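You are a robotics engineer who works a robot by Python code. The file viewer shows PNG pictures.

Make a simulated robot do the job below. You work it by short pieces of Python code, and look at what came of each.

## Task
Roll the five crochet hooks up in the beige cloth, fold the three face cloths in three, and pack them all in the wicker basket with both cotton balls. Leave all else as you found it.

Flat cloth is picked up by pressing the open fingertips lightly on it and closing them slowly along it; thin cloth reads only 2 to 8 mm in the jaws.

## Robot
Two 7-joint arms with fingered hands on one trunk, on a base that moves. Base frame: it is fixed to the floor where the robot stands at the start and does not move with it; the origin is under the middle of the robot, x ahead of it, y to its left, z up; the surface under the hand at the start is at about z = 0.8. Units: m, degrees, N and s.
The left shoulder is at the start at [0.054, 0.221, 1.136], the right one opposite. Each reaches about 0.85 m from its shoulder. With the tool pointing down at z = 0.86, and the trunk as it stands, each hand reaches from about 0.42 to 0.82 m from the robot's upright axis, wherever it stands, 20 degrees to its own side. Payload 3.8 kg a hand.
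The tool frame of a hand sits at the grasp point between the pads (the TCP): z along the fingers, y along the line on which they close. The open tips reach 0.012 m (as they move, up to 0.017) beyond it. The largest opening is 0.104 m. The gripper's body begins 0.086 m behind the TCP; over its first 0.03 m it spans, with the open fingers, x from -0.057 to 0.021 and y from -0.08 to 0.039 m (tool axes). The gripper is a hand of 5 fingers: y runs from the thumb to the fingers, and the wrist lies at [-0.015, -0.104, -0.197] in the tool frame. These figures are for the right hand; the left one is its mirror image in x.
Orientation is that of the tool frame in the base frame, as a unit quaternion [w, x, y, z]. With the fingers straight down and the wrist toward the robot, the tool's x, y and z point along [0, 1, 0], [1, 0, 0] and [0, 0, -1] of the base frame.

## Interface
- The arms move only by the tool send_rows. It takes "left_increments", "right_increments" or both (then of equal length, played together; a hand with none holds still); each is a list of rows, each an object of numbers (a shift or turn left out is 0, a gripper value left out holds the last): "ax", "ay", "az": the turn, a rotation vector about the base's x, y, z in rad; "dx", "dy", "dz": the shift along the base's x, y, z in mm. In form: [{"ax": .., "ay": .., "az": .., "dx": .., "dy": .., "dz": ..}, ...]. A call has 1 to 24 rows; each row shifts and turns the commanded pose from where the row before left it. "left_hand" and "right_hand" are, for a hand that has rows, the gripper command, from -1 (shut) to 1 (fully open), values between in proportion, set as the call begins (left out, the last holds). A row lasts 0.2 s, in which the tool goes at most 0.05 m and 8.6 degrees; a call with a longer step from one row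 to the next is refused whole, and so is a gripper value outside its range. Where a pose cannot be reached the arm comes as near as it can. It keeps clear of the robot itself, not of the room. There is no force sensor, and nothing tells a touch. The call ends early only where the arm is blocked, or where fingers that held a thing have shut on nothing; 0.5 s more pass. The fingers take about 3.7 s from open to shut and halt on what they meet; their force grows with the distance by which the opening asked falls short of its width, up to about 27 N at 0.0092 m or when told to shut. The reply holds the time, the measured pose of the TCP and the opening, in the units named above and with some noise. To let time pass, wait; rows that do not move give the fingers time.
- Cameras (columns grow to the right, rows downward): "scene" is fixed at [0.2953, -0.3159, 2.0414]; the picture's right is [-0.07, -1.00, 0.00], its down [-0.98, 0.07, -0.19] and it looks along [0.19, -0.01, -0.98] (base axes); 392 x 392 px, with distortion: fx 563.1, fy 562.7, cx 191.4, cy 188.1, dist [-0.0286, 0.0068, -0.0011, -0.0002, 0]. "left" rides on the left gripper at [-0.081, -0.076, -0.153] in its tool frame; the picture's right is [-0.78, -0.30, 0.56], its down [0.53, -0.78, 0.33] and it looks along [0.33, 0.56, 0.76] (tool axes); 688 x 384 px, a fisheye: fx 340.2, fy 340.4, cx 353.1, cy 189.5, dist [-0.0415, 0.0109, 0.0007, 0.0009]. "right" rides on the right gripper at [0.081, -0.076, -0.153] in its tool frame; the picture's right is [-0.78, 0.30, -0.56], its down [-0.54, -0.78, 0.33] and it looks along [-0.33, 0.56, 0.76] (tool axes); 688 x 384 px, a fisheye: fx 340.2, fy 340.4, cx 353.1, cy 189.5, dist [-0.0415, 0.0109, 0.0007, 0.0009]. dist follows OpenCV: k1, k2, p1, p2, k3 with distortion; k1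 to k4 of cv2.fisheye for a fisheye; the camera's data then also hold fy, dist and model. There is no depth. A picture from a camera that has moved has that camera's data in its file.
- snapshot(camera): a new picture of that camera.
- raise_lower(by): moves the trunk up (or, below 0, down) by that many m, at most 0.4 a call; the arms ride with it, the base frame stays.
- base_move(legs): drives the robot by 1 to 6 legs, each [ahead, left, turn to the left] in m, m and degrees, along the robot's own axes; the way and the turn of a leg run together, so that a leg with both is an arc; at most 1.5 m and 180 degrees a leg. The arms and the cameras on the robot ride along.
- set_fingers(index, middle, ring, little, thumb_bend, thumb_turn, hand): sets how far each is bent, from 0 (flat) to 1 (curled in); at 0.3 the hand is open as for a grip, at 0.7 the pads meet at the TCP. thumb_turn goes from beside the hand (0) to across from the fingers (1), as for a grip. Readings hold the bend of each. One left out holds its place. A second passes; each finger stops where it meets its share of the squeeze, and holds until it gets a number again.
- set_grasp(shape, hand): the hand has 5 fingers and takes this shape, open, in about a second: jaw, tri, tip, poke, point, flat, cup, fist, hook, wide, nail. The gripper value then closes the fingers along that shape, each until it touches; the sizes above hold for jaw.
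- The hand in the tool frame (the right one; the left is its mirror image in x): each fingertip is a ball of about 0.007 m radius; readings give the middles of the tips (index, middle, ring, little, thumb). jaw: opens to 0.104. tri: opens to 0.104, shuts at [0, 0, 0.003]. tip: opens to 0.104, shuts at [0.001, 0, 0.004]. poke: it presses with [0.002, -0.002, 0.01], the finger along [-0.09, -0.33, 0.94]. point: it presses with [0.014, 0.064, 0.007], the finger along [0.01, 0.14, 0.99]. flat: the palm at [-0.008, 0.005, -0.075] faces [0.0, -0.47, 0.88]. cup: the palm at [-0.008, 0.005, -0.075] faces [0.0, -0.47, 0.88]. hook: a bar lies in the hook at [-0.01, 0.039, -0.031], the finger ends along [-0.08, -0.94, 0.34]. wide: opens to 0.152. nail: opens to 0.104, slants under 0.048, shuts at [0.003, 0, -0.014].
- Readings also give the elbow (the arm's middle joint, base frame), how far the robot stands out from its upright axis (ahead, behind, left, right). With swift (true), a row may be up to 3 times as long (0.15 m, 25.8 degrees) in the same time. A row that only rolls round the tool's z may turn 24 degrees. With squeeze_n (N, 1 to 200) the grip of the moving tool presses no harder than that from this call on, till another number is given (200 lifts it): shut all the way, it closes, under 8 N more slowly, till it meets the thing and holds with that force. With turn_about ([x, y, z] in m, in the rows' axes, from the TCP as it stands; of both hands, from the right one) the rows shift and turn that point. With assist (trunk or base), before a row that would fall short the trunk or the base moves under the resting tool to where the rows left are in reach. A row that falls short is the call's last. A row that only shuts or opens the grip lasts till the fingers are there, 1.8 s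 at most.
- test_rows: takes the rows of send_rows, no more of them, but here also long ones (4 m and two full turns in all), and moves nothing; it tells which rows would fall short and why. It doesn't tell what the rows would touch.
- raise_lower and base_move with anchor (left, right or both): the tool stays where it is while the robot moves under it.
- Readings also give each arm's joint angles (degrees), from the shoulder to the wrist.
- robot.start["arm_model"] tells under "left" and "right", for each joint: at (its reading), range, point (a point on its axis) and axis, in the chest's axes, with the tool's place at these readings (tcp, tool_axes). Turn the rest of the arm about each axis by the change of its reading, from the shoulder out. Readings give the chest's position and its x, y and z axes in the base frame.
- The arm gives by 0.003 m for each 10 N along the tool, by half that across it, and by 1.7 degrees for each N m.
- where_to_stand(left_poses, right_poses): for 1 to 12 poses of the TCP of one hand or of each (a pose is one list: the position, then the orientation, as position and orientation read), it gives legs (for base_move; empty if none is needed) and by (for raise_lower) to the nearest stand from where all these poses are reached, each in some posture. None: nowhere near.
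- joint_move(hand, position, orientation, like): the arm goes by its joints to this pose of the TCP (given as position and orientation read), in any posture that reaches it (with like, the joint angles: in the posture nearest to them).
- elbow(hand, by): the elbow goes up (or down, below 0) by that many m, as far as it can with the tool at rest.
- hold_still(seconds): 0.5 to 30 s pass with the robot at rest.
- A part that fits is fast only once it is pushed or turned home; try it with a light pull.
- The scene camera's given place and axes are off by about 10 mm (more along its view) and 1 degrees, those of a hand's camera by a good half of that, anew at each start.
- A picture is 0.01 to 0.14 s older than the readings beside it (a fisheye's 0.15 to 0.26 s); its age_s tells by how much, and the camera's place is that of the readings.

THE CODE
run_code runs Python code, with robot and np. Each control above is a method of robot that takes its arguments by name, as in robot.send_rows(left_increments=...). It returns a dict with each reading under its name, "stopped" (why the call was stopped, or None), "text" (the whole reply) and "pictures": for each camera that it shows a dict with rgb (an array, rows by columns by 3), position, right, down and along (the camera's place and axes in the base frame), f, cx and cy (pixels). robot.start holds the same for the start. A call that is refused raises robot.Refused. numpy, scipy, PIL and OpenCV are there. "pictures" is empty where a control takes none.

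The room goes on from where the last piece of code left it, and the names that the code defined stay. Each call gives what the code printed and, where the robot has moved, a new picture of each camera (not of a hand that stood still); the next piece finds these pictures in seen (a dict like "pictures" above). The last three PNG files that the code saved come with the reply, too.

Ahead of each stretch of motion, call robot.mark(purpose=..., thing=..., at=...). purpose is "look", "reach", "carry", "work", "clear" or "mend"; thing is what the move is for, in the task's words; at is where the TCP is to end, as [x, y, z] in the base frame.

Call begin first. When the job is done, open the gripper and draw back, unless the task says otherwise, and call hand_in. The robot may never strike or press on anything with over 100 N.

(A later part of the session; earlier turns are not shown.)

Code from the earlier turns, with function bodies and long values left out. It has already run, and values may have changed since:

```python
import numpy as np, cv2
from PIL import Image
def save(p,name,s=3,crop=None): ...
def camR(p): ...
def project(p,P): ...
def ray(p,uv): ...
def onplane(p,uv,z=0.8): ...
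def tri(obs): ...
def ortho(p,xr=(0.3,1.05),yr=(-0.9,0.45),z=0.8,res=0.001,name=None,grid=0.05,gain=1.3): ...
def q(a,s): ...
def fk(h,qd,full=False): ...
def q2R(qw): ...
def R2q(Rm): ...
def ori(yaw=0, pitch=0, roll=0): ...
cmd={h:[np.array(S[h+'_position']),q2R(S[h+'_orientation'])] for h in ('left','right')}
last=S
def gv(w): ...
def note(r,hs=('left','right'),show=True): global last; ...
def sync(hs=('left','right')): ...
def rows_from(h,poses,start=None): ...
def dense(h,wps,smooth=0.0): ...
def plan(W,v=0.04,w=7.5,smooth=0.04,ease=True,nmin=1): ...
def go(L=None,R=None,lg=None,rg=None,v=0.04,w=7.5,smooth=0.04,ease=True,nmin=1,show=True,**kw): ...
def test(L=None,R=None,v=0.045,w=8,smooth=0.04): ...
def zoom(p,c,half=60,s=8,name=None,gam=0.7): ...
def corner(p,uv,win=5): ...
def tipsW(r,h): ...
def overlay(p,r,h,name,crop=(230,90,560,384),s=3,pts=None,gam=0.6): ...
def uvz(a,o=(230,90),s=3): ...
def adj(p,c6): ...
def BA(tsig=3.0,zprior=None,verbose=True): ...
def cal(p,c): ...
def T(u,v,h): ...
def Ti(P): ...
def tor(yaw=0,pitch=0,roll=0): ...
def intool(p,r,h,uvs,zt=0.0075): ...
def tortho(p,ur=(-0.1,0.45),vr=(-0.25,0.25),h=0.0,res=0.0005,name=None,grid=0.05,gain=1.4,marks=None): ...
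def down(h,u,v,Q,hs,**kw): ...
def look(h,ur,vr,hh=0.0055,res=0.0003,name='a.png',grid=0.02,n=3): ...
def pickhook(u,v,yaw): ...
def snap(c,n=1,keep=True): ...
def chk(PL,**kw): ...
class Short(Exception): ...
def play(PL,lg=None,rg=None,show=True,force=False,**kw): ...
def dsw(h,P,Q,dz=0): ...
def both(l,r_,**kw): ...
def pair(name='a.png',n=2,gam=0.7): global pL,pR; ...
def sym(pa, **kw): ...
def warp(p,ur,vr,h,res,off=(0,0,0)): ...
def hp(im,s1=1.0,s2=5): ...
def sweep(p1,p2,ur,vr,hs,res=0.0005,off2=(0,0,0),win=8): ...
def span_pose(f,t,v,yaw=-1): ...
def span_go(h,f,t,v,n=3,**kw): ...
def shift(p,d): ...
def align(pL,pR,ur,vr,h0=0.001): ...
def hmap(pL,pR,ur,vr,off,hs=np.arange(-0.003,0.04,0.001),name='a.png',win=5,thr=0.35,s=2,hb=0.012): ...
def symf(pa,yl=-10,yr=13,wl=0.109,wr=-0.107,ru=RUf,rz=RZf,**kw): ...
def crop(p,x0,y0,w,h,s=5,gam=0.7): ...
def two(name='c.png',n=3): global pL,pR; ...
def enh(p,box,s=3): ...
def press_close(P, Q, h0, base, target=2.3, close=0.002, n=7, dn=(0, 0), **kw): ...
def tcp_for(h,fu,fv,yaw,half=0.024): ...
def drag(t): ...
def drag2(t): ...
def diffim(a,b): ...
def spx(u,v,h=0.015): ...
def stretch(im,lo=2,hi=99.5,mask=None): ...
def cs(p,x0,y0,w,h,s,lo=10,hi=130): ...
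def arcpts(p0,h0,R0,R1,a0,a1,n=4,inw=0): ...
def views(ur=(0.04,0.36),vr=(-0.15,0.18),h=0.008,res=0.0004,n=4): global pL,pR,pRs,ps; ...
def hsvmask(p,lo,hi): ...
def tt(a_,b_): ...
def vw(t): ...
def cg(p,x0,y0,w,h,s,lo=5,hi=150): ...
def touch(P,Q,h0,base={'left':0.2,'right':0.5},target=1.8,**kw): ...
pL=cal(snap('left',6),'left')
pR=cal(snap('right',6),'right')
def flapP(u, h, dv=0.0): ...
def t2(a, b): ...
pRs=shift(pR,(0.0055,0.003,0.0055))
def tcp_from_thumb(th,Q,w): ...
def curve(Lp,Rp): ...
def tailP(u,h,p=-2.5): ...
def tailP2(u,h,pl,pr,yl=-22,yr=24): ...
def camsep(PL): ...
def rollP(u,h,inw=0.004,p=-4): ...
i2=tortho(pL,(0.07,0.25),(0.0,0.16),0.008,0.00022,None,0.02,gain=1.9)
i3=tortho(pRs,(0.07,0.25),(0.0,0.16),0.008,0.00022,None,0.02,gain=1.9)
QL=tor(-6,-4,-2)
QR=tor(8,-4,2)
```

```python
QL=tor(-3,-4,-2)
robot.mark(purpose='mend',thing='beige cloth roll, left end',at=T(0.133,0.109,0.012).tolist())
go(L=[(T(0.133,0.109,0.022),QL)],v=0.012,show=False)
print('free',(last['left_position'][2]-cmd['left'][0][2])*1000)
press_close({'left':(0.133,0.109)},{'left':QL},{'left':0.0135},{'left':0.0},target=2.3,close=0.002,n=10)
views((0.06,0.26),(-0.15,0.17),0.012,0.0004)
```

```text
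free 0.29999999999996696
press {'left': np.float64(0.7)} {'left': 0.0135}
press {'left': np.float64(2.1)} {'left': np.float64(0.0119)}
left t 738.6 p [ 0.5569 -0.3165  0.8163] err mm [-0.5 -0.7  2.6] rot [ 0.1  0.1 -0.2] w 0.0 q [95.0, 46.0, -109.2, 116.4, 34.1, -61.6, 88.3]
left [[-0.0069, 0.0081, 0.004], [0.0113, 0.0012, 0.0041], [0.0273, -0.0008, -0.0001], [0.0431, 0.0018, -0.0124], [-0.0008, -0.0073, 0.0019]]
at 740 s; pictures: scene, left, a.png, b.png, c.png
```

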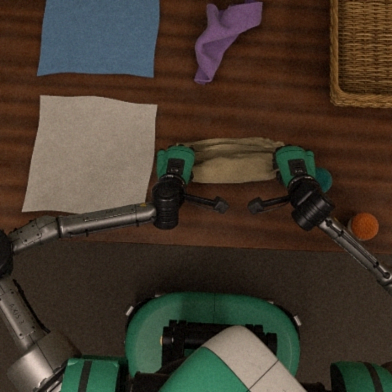

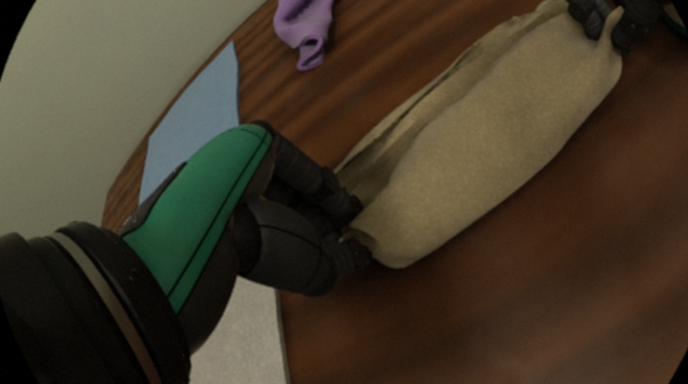

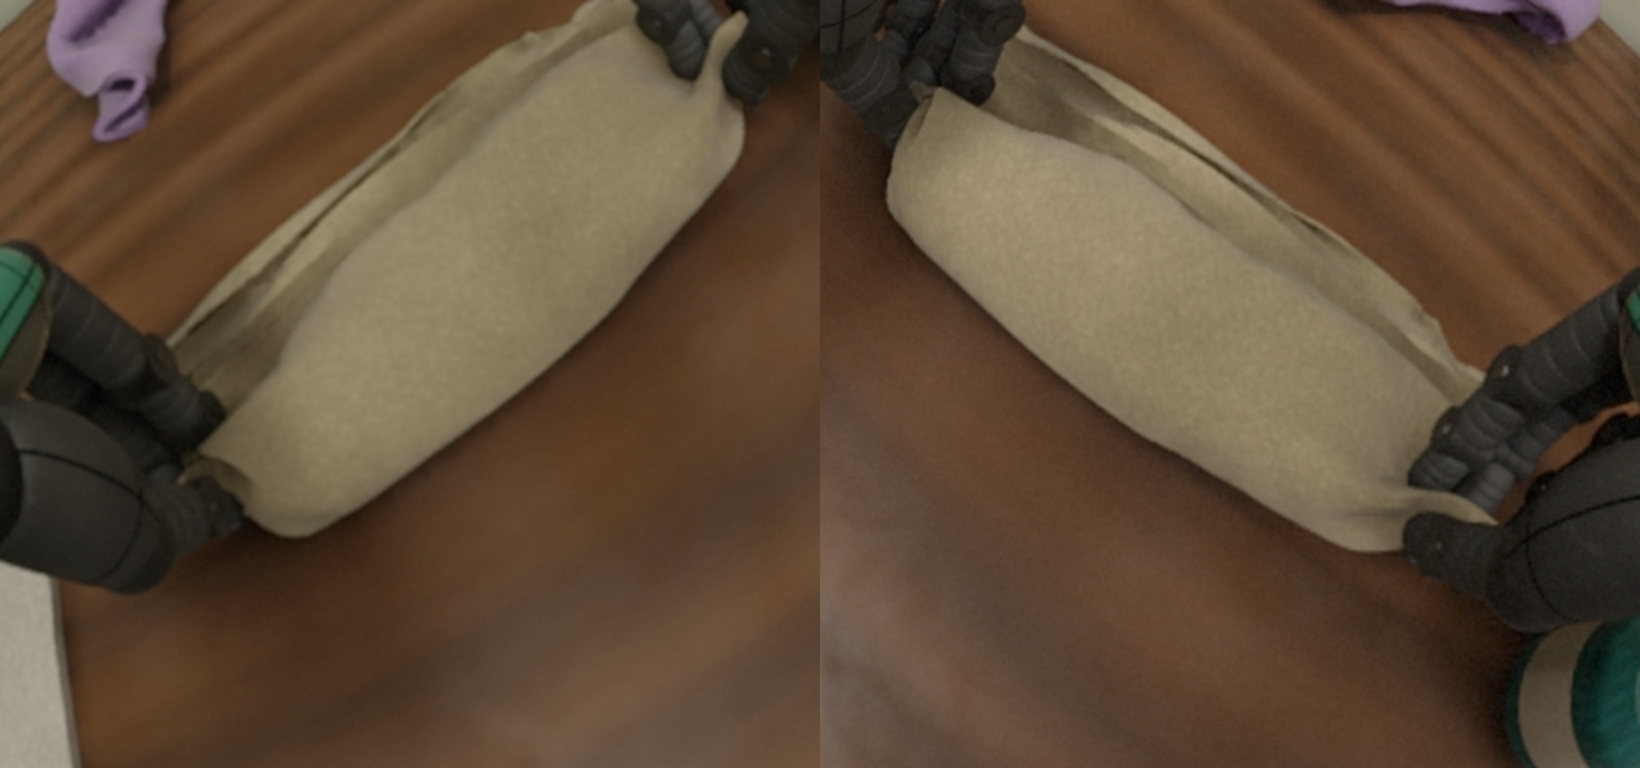

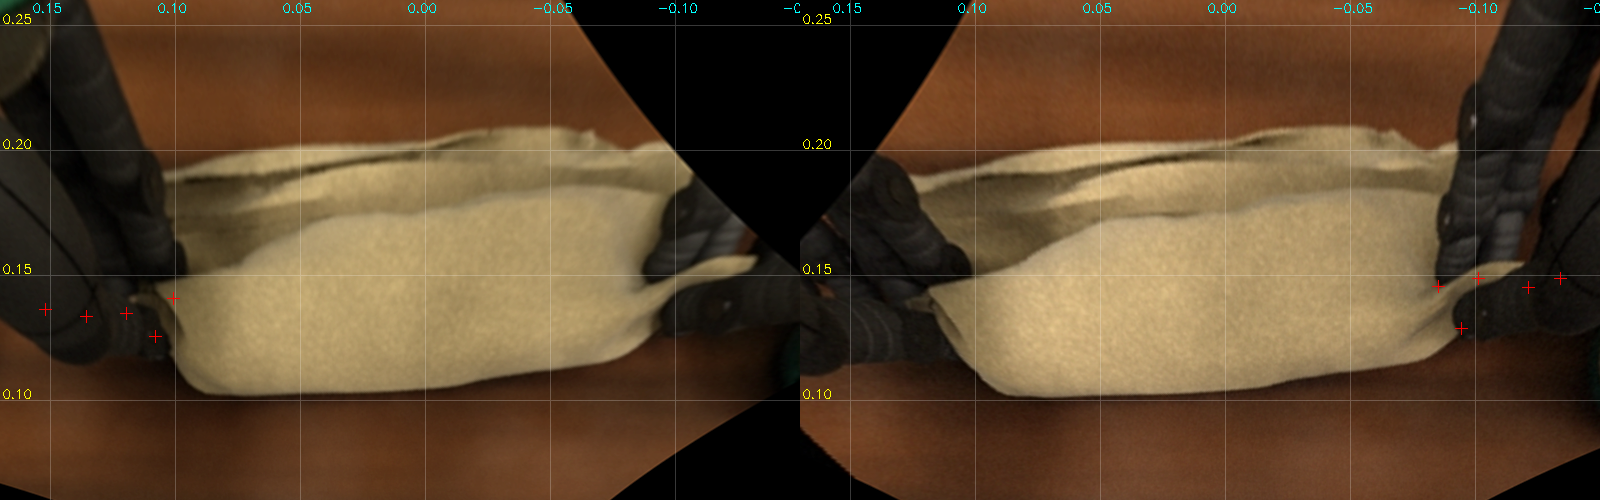

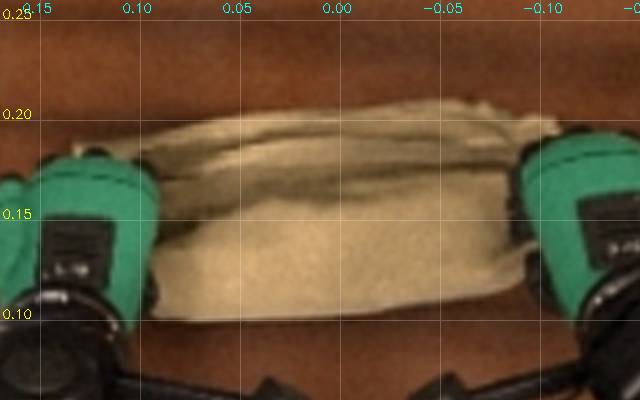

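```python
robot.mark(purpose='work',thing='beige cloth roll',at=T(0.133,0.104,0.055).tolist())
try:
    go(L=[(T(0.133,0.107,0.025),QL),(T(0.133,0.103,0.056),QL)],R=[(T(0.131,-0.095,0.022),QR),(T(0.128,-0.091,0.049),QR)],v=0.009)
except Short: pass
views((0.06,0.26),(-0.15,0.17),0.03,0.0004)
print(last['left_fingertips'],last['right_fingertips'])
```

```text
left t 741.7 p [ 0.5567 -0.3218  0.8575] err mm [ 0.1 -0.1 -0.5] rot [ 0.2  0.3 -0.2] w 0.0 q [100.0, 46.6, -107.2, 119.0, 40.7, -64.6, 85.8]
right t 741.7 p [ 0.5252 -0.5127  0.8505] err mm [-0.5  0.6 -0.5] rot [0.  0.2 0.2] w 0.0024 q [41.5, 39.8, -45.0, 120.2, 25.3, -79.5, 46.8]
[[-0.0069, 0.0081, 0.004], [0.0113, 0.0012, 0.0041], [0.0273, -0.0008, -0.0001], [0.0431, 0.0018, -0.0124], [0.001, -0.0061, 0.0021]] [[0.0066, 0.0077, 0.0046], [-0.0098, 0.0086, 0.0024], [-0.0287, 0.0024, -0.0002], [-0.0415, 0.0049, -0.0121], [0.0, -0.0101, 0.0031]]
at 743 s; pictures: scene, right, left, a.png, b.png, c.png
```

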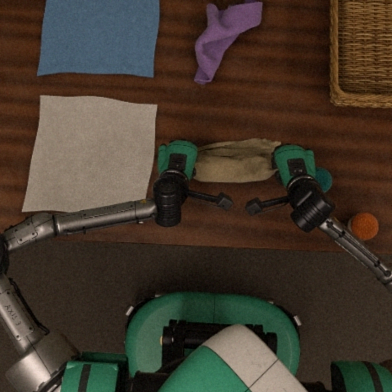

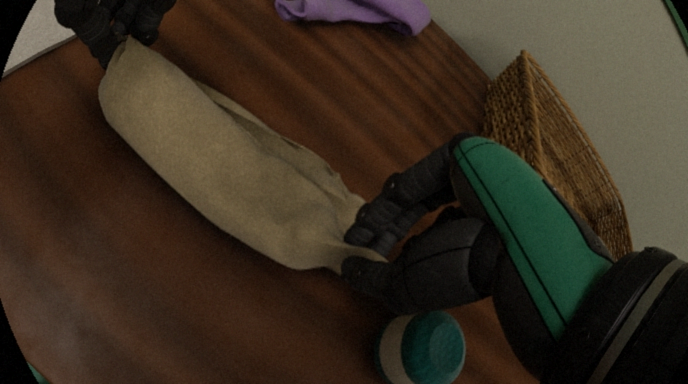

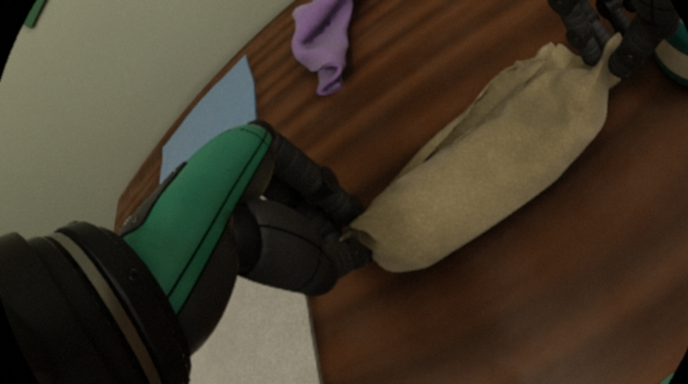

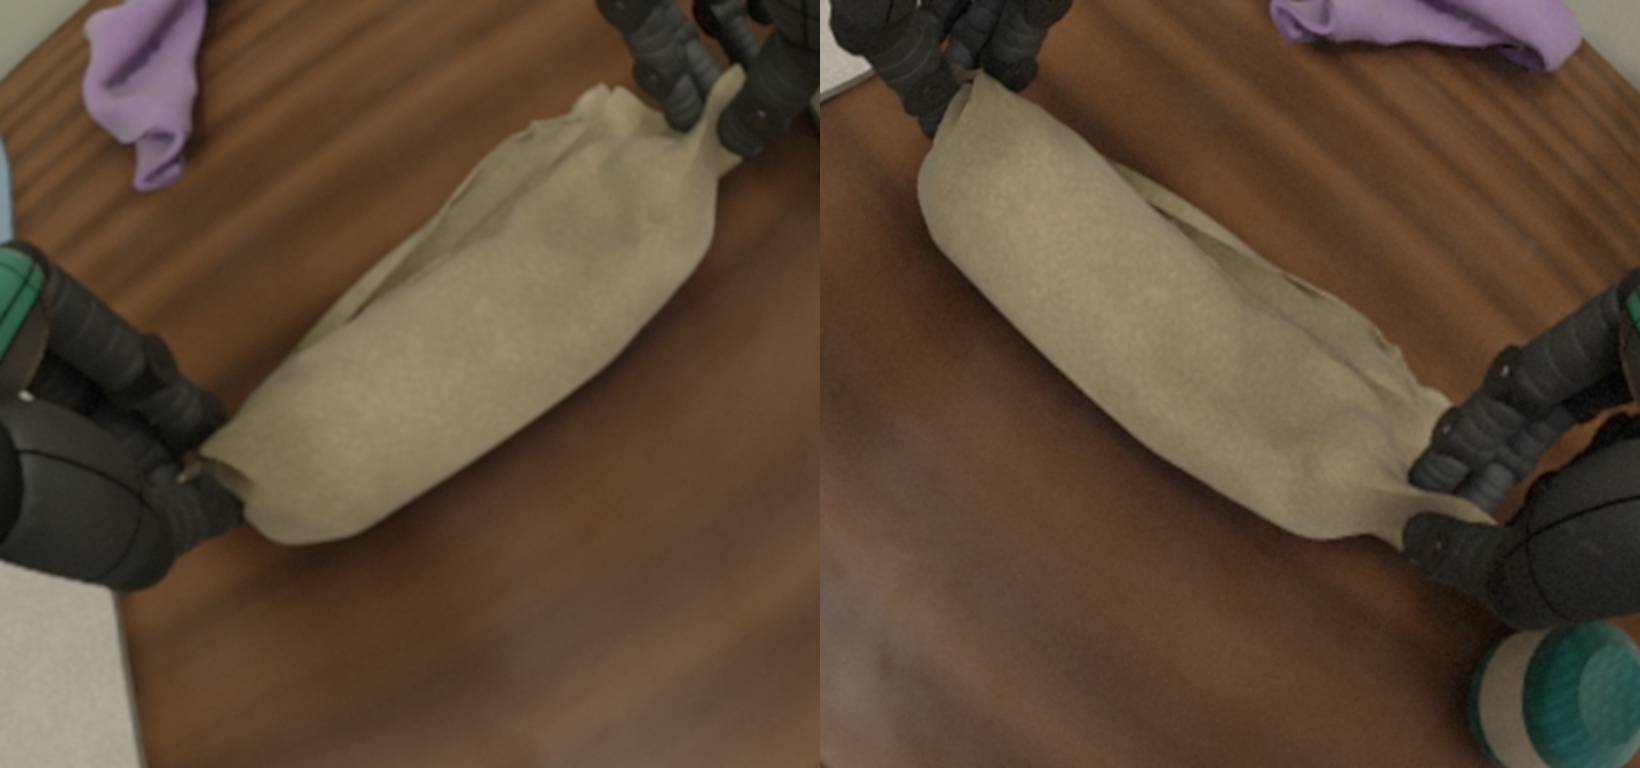

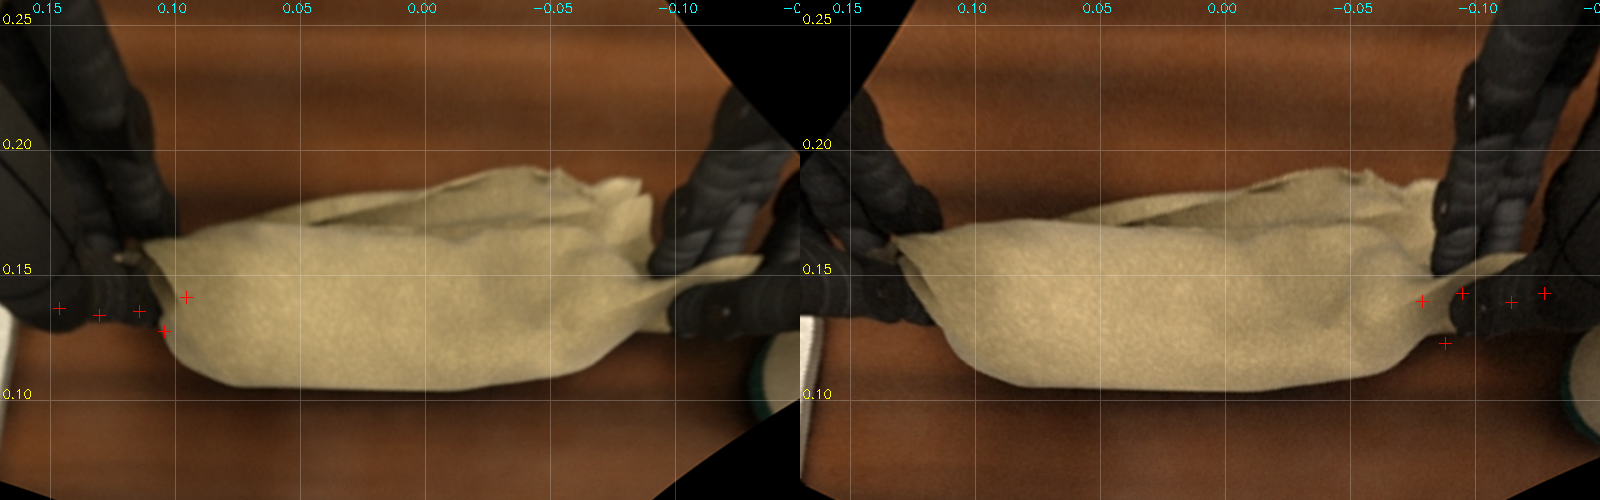

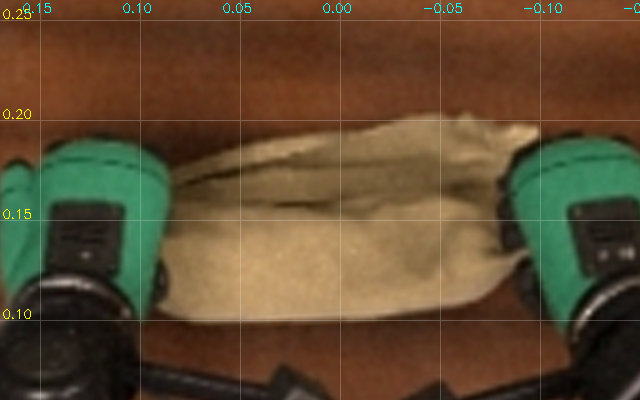

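```python
robot.mark(purpose='work',thing='beige cloth roll',at=T(0.138,0.101,0.095).tolist())
try:
    go(L=[(T(0.139,0.101,0.095),QL)],R=[(T(0.134,-0.089,0.088),QR)],v=0.010)
except Short: pass
views((0.06,0.26),(-0.15,0.17),0.05,0.0004)
print(last['left_fingertips'],last['right_fingertips'])
```

```text
left t 744.4 p [ 0.5624 -0.3249  0.8973] err mm [ 0.1 -0.4  0.3] rot [ 0.1  0.2 -0.3] w 0.0 q [103.2, 47.0, -103.7, 119.3, 46.8, -67.0, 82.0]
right t 744.4 p [ 0.532  -0.5113  0.8897] err mm [ 0.1  0.9 -0.3] rot [0.  0.2 0.2] w 0.0024 q [45.9, 38.0, -43.0, 120.6, 28.8, -84.9, 45.6]
[[-0.0069, 0.0081, 0.004], [0.0113, 0.0012, 0.0041], [0.0273, -0.0008, -0.0001], [0.0431, 0.0018, -0.0124], [0.001, -0.0061, 0.0021]] [[0.0066, 0.0077, 0.0046], [-0.0098, 0.0086, 0.0024], [-0.0287, 0.0024, -0.0002], [-0.0415, 0.0049, -0.0121], [0.0, -0.0101, 0.0031]]
at 745 s; pictures: scene, right, left, a.png, b.png, c.png
```

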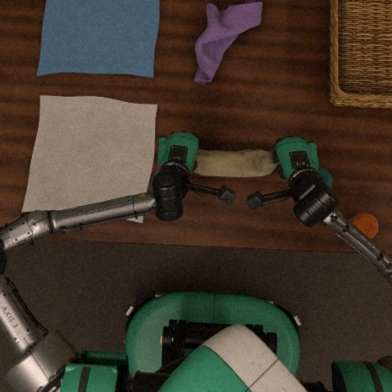

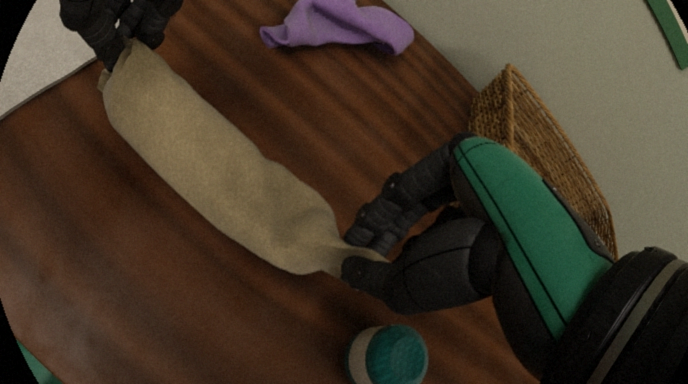

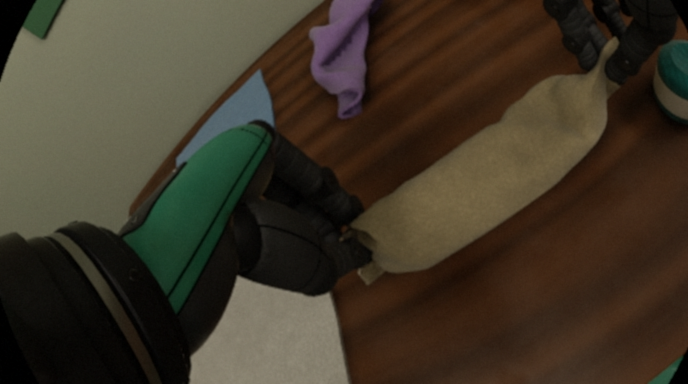

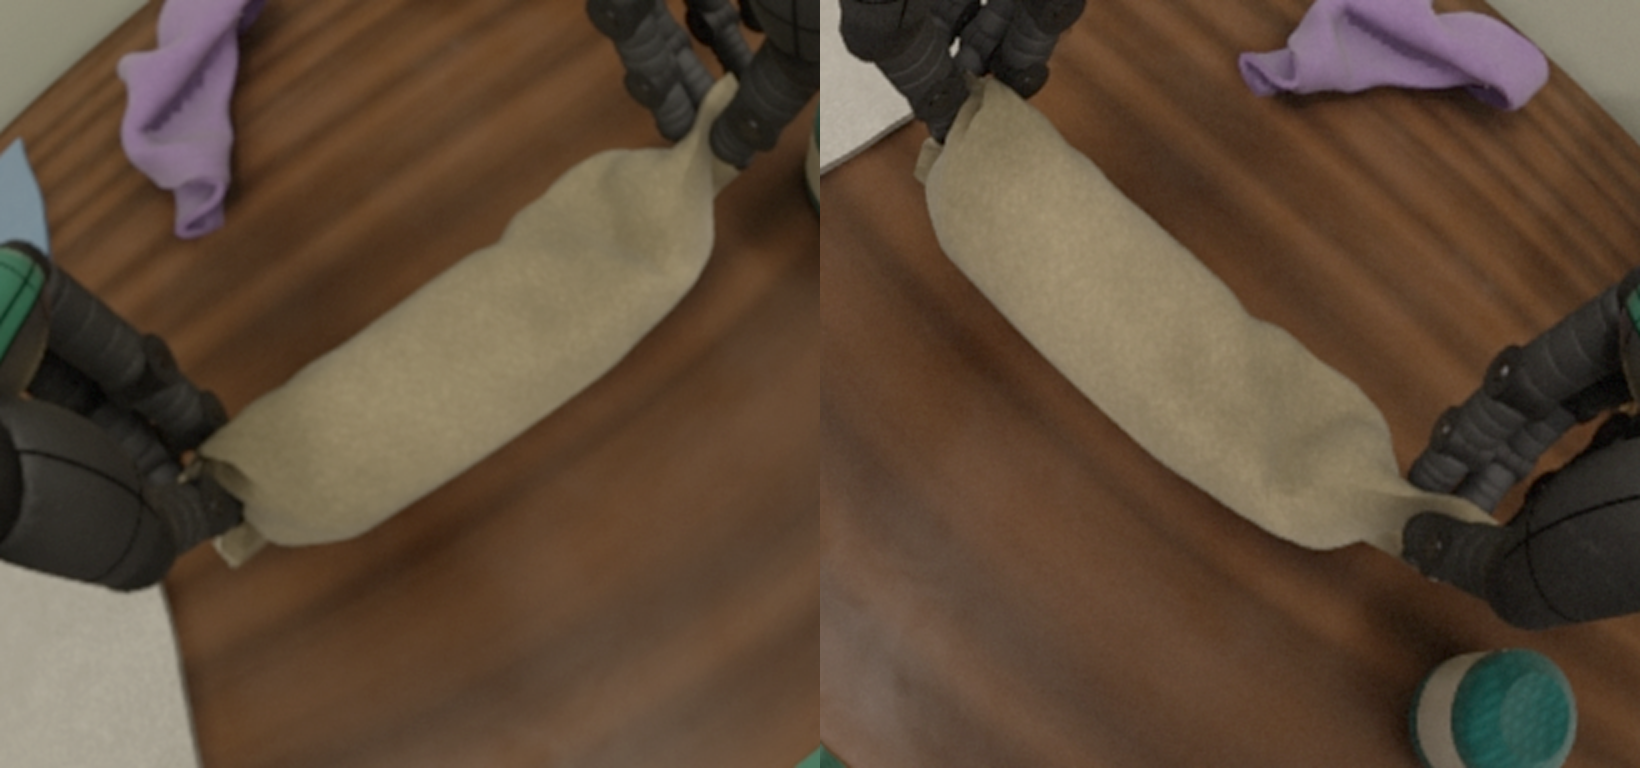

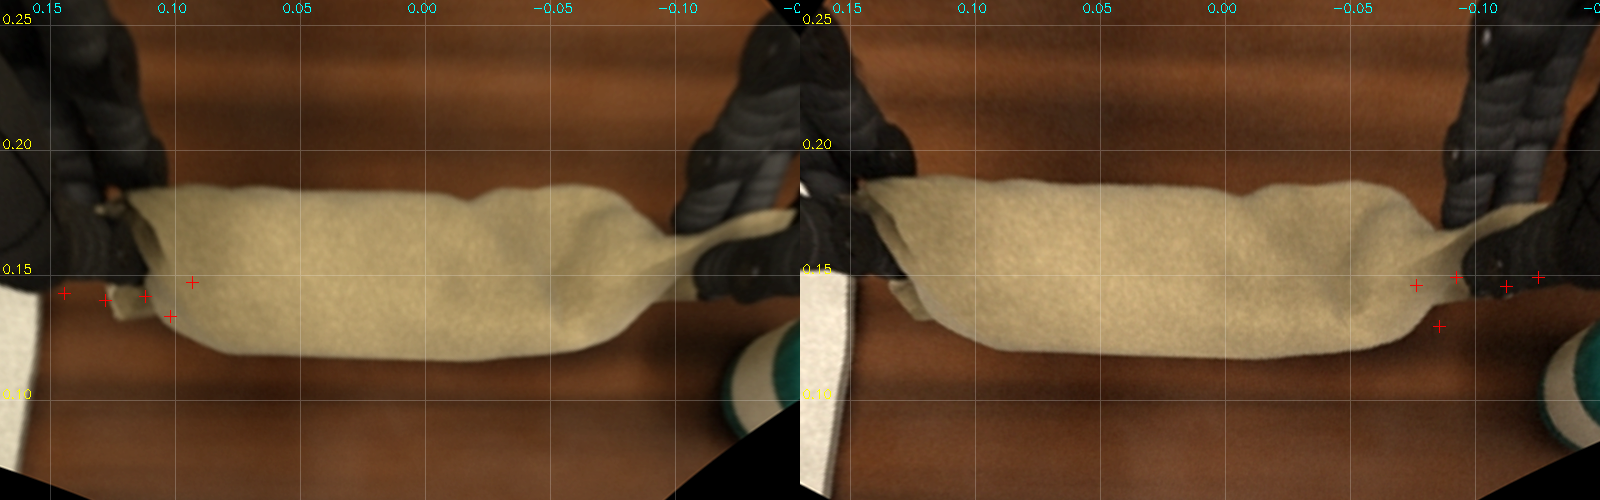

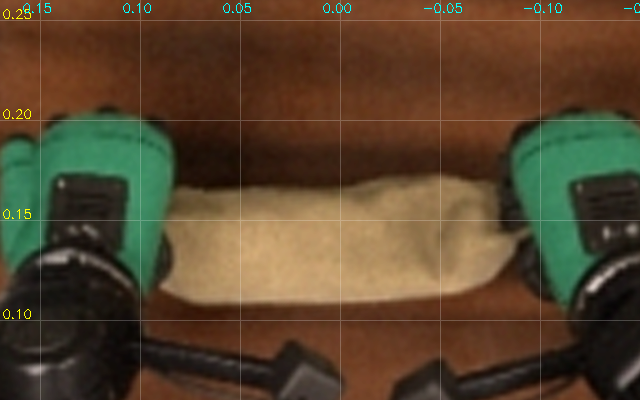

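```python
print(t2((234,567),(922,183)), t2((214,541),(915,168)), t2((214,541),(930,140)))
print(t2((500,243),(1252,318)))
a=cv2.resize(pL['rgb'][200:330,310:440],None,fx=6,fy=6,interpolation=cv2.INTER_CUBIC); b=cv2.resize(pR['rgb'][10:140,60:190],None,fx=6,fy=6,interpolation=cv2.INTER_CUBIC)
Image.fromarray(np.clip(np.hstack([a,b])*1.9,0,255).astype(np.uint8)).save('a.png')
```

```text
(array([0.1443, 0.1353, 0.0242]), np.float64(0.3)) (array([0.1346, 0.1203, 0.06  ]), np.float64(4.7)) (array([0.1358, 0.1179, 0.0688]), np.float64(0.5))
(array([ 0.1567, -0.01  ,  0.0824]), np.float64(0.7))
at 745 s; pictures: a.png
```

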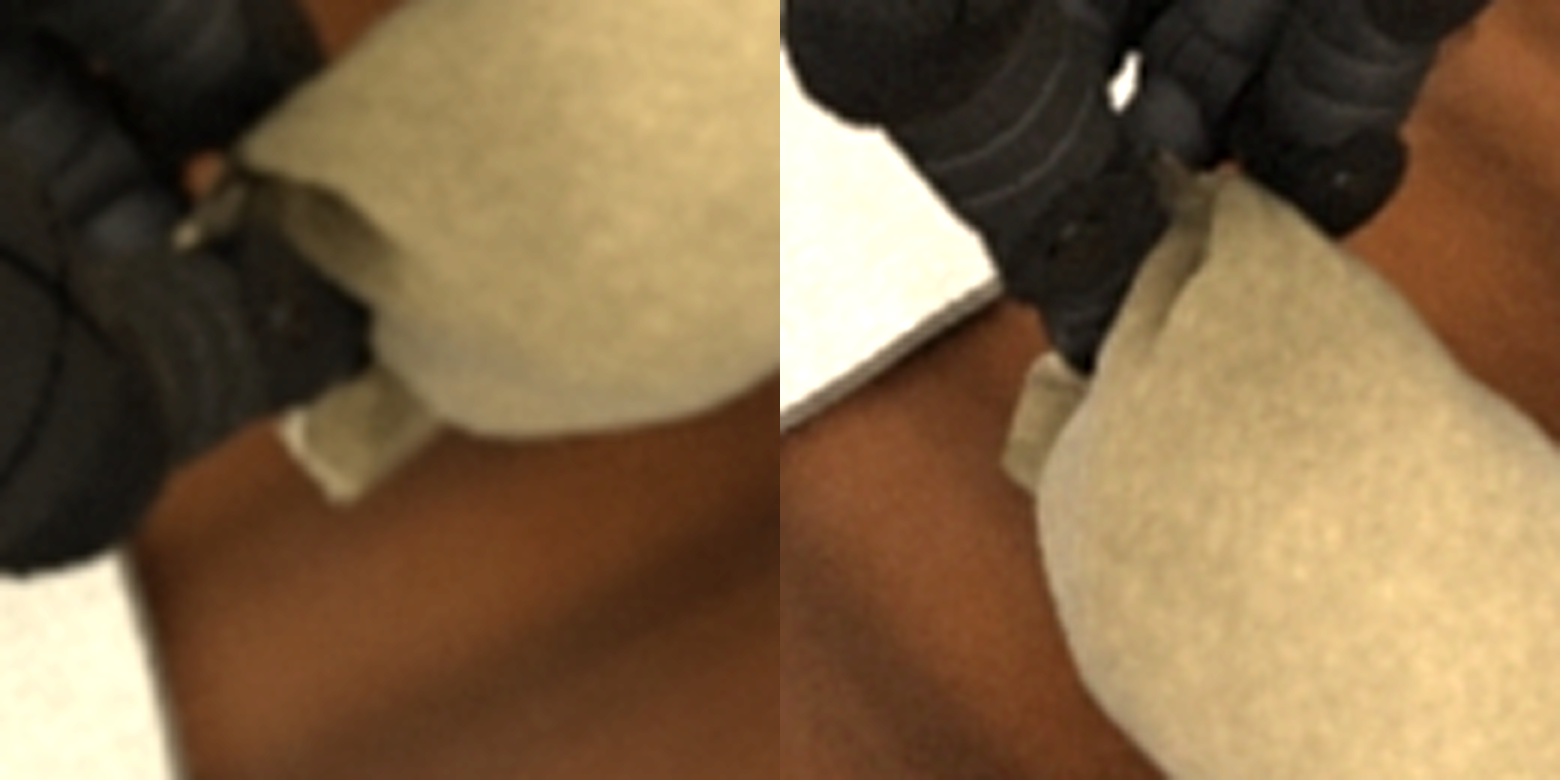

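```python
def rp2(u,h,inw=0.008,p=-4):
    return (T(u,0.109-inw,h),tor(-3,p,-2)),(T(u-0.005,-0.097+inw,h-0.007),tor(8,p,2))
pts=[(0.10,0.102),(0.034,0.100),(0.030,0.084),(0.055,0.068),(0.080,0.055)]
W={'left':[rp2(*p)[0] for p in pts],'right':[rp2(*p)[1] for p in pts]}
PL=plan(W,0.014,7.5,0.015)
print(len(PL['left']),chk(PL),camsep(PL))
```

```text
14 True [0.058 0.058 0.058 0.058 0.058 0.058 0.058 0.058 0.058 0.058 0.058 0.058
 0.058 0.058]
at 745 s; pictures: scene
```

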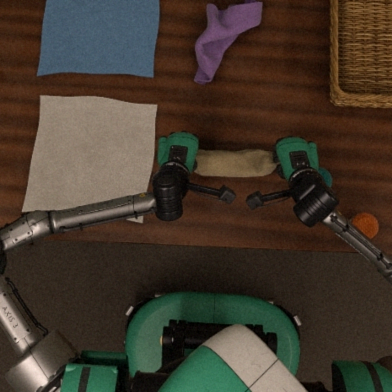

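```python
robot.mark(purpose='work',thing='beige cloth roll',at=T(0.08,0.101,0.055).tolist())
try: play(PL)
except Short: pass
views((-0.03,0.17),(-0.15,0.17),0.02,0.0004)
print(last['left_fingertips'],last['right_fingertips'])
```

```text
left t 747.9 p [ 0.5031 -0.3171  0.8568] err mm [-0.7 -0.5 -0.2] rot [ 0.2  0.3 -0.2] w 0.0 q [99.3, 49.6, -108.3, 129.6, 36.5, -70.4, 91.5]
right t 747.9 p [ 0.4734 -0.504   0.8498] err mm [ 0.   0.2 -0.2] rot [0.2 0.2 0.4] w 0.0024 q [36.0, 44.1, -45.3, 130.7, 22.5, -82.3, 51.8]
[[-0.0069, 0.0081, 0.004], [0.0113, 0.0012, 0.0041], [0.0273, -0.0008, -0.0001], [0.0431, 0.0018, -0.0124], [0.001, -0.0061, 0.0021]] [[0.0059, 0.0071, 0.0035], [-0.0098, 0.0086, 0.0024], [-0.0287, 0.0024, -0.0002], [-0.0415, 0.0049, -0.0121], [0.0, -0.0101, 0.0031]]
at 749 s; pictures: scene, right, left, a.png, b.png, c.png
```

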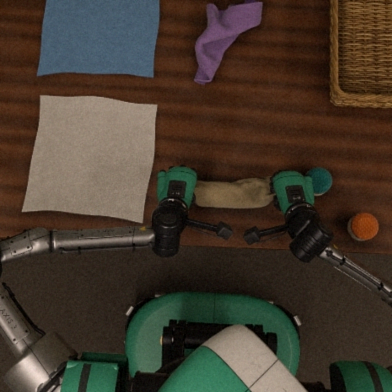

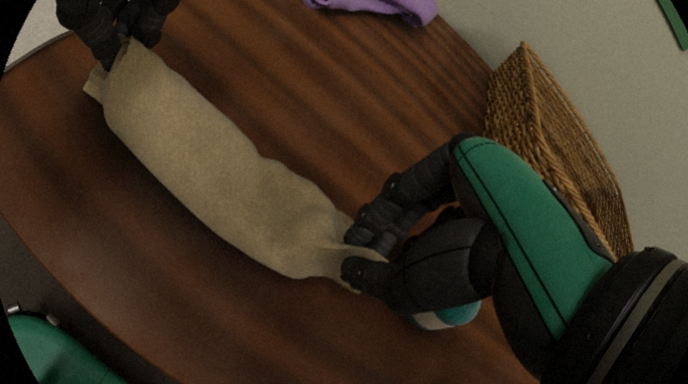

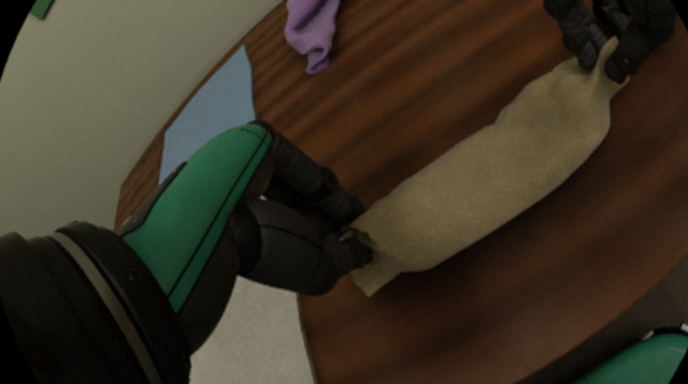

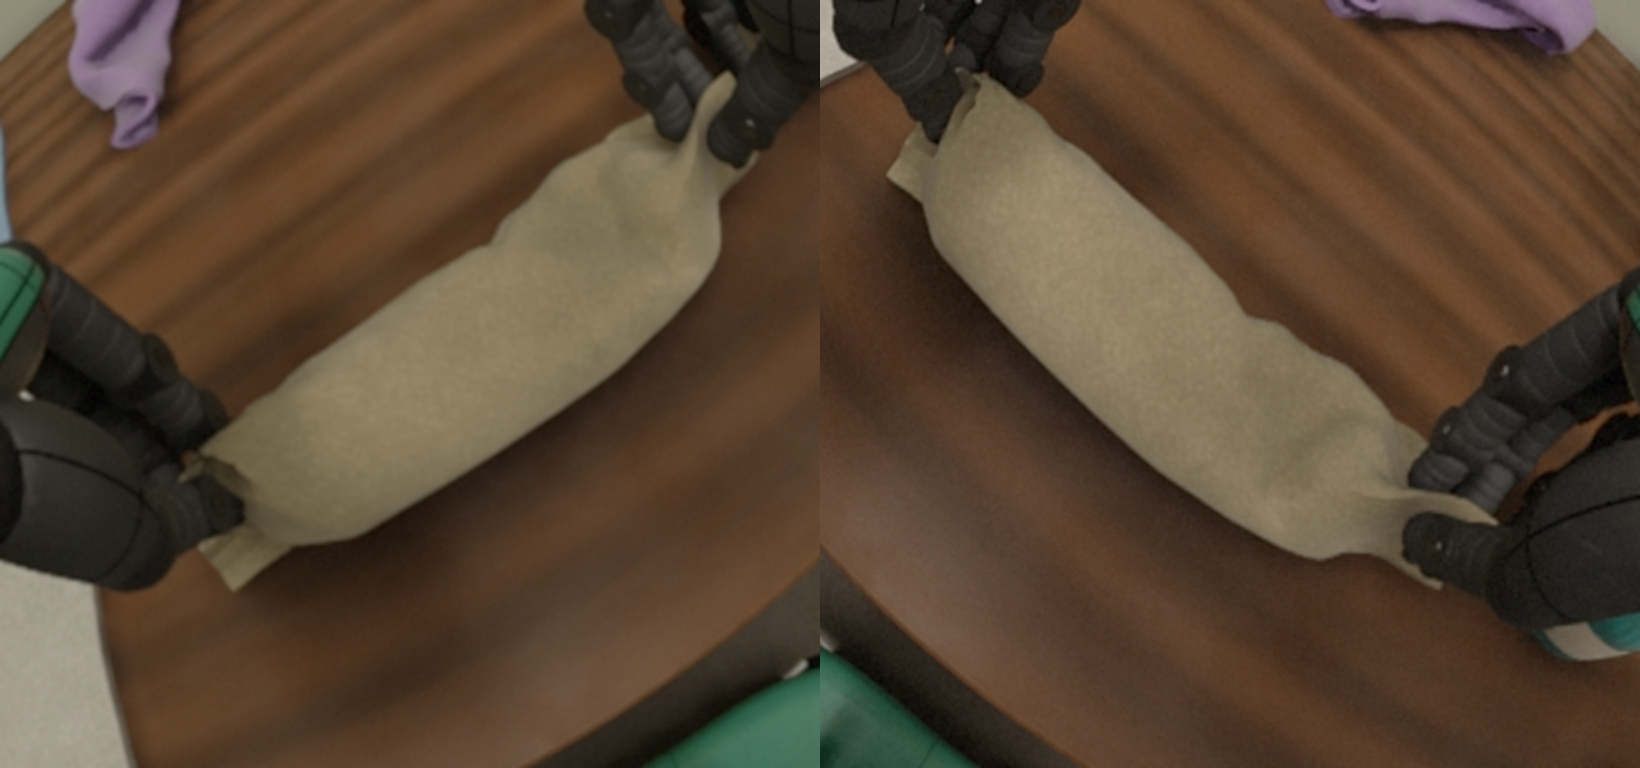

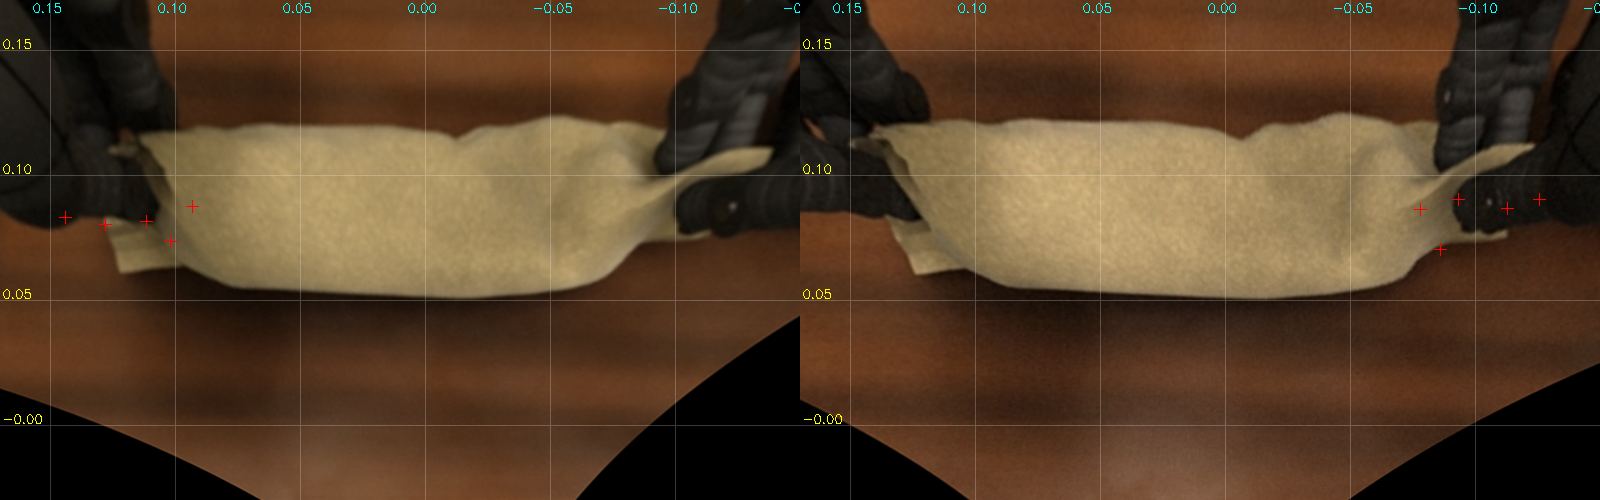

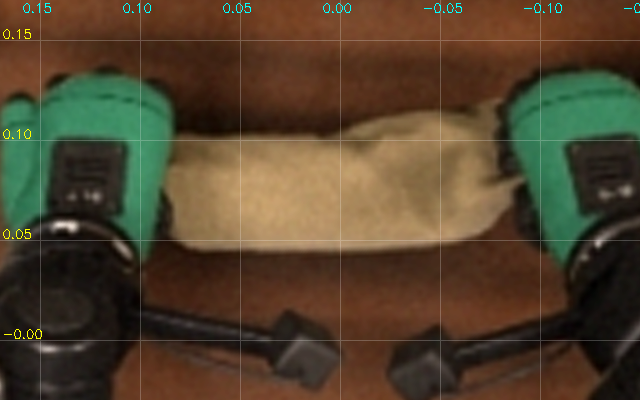

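```python
pts=[(0.086,0.045,0.007),(0.080,0.033,0.005),(0.064,0.022,0.001)]
W={'left':[rp2(*p)[0] for p in pts],'right':[rp2(*p)[1] for p in pts]}
robot.mark(purpose='work',thing='beige cloth roll',at=T(0.064,0.108,0.022).tolist())
try: play(plan(W,0.009,7.5,0.01))
except Short: pass
views((-0.03,0.17),(-0.15,0.17),0.02,0.0004)
print(last['left_fingertips'],last['right_fingertips'])
```

```text
left t 751.0 p [ 0.4888 -0.3076  0.8247] err mm [-0.1 -0.1  0.7] rot [ 0.2  0.3 -0.2] w 0.0 q [96.4, 50.6, -112.2, 130.8, 29.7, -69.3, 95.1]
right t 751.0 p [ 0.4568 -0.5082  0.817 ] err mm [ 0.2  0.8 -0. ] rot [0.2 0.2 0.4] w 0.0024 q [30.5, 47.1, -46.6, 131.6, 18.1, -77.4, 53.7]
[[-0.0069, 0.0081, 0.004], [0.0113, 0.0012, 0.0041], [0.0273, -0.0008, -0.0001], [0.0431, 0.0018, -0.0124], [0.001, -0.0061, 0.0021]] [[0.0059, 0.0071, 0.0035], [-0.0098, 0.0086, 0.0024], [-0.0287, 0.0024, -0.0002], [-0.0415, 0.0049, -0.0121], [0.0, -0.0101, 0.0031]]
at 752 s; pictures: scene, right, left, a.png, b.png, c.png
```

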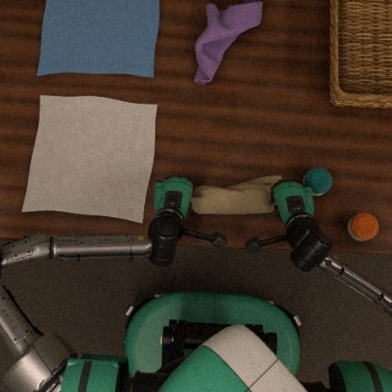

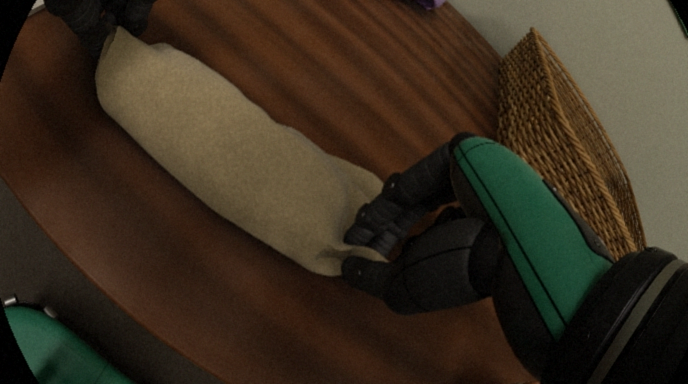

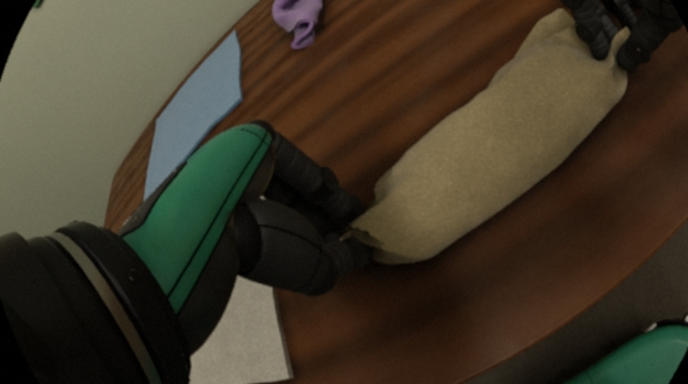

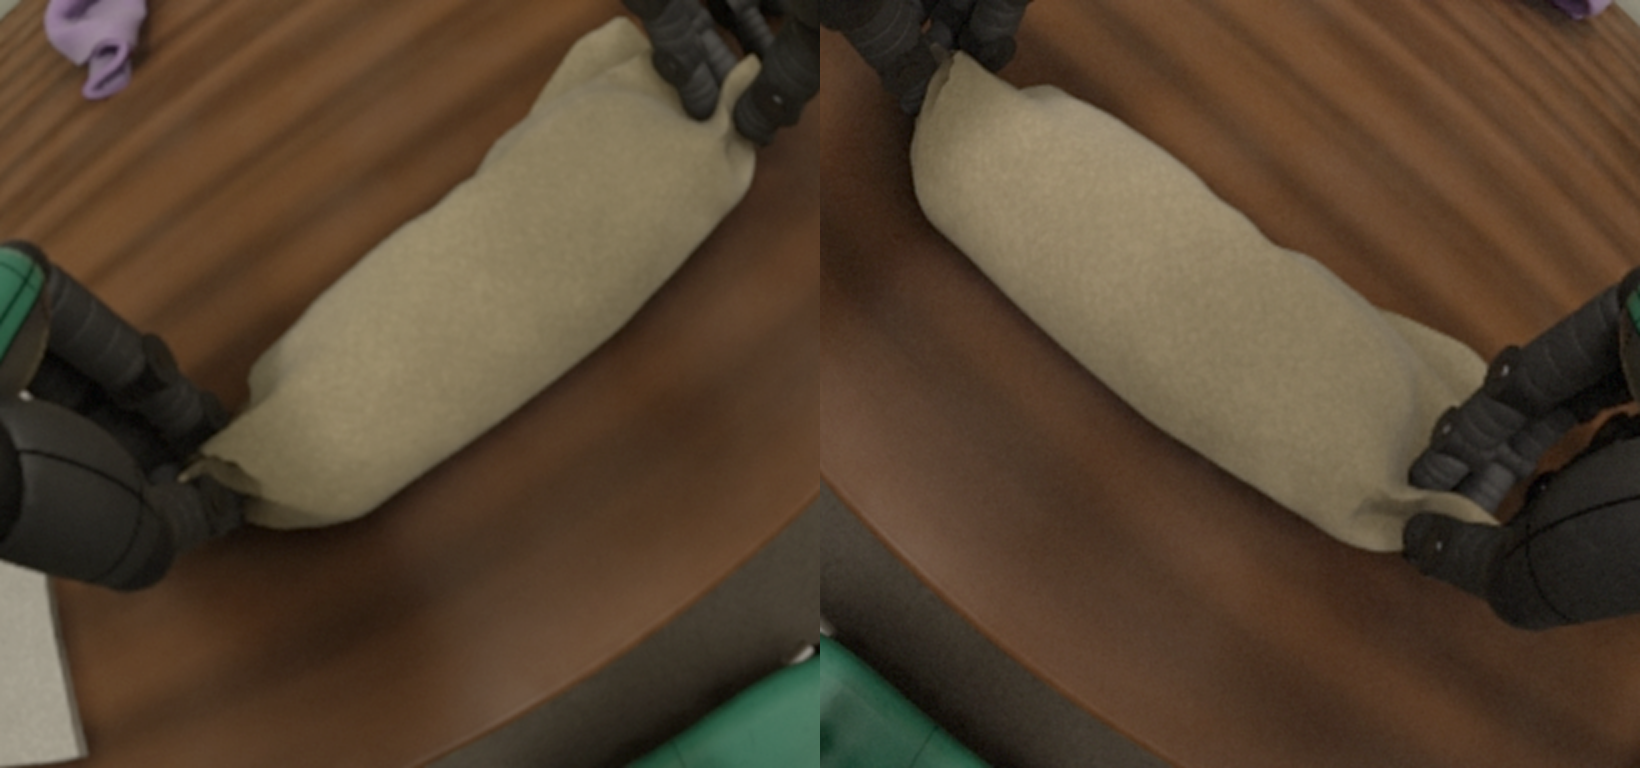

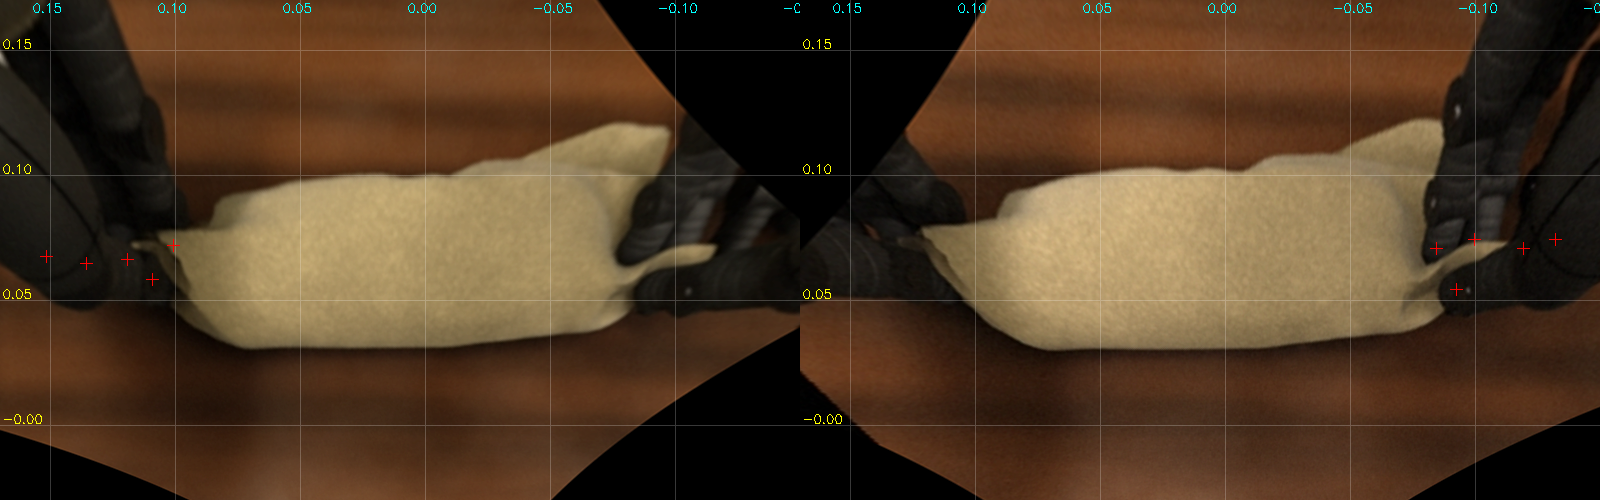

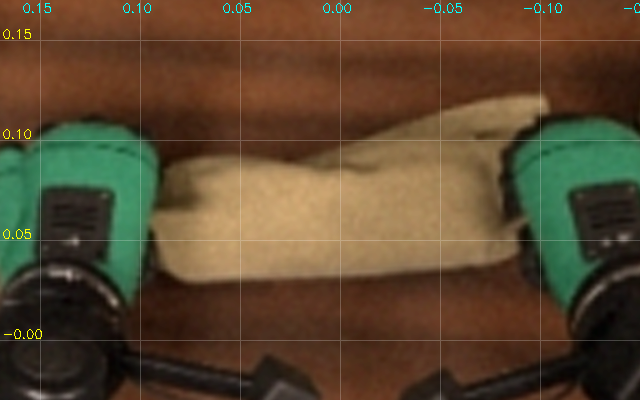

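```python
print({k:v for k,v in last.items() if k not in('pictures','text')})
ps=cal(snap('scene',6),'scene')
tortho(ps,(-0.1,0.62),(-0.42,0.62),0.003,0.0008,'c.png',0.05,gain=1.6)
```

```text
{'stopped': None, 'time_s': 751.0, 'left_position': [0.4888, -0.3076, 0.8247], 'left_orientation': [0.035, 0.771, 0.636, 0.008], 'left_gripper_width': 0.0, 'left_shape': 'jaw', 'left_bend': [0.66, 0.71, 0.72, 0.72, 0.7, 1.0], 'left_fingertips': [[-0.0069, 0.0081, 0.004], [0.0113, 0.0012, 0.0041], [0.0273, -0.0008, -0.0001], [0.0431, 0.0018, -0.0124], [0.001, -0.0061, 0.0021]], 'left_joint angles': [96.4, 50.6, -112.2, 130.8, 29.7, -69.3, 95.1], 'left_elbow': [0.3539, 0.0469, 1.1181], 'right_position': [0.4568, -0.5082, 0.817], 'right_orientation': [0.01, 0.702, 0.711, 0.037], 'right_gripper_width': 0.0024, 'right_shape': 'jaw', 'right_bend': [0.7, 0.69, 0.71, 0.71, 0.69, 1.0], 'right_fingertips': [[0.0059, 0.0071, 0.0035], [-0.0098, 0.0086, 0.0024], [-0.0287, 0.0024, -0.0002], [-0.0415, 0.0049, -0.0121], [0.0, -0.0101, 0.0031]], 'right_joint angles': [30.5, 47.1, -46.6, 131.6, 18.1, -77.4, 53.7], 'right_elbow': [0.1319, -0.78, 0.9461], "left joints allow a turn about the tool's z of": [50.0, -90.0], "right joints allow a turn about the tool's z of": [50.0, -230.0], 'trunk travel left (down, up)': [-0.217, 0.239], 'robot x, y, heading': [0.0367, -0.3435, -7.8], 'stands out': [0.49, 0.36, 0.49, 0.49], 'chest position': [0.0527, -0.3446, 1.1432], 'chest axes': [[0.9791, -0.1356, -0.1514], [0.1372, 0.9905, 0.0], [0.1499, -0.0207, 0.9885]]}
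at 752 s; pictures: c.png
```

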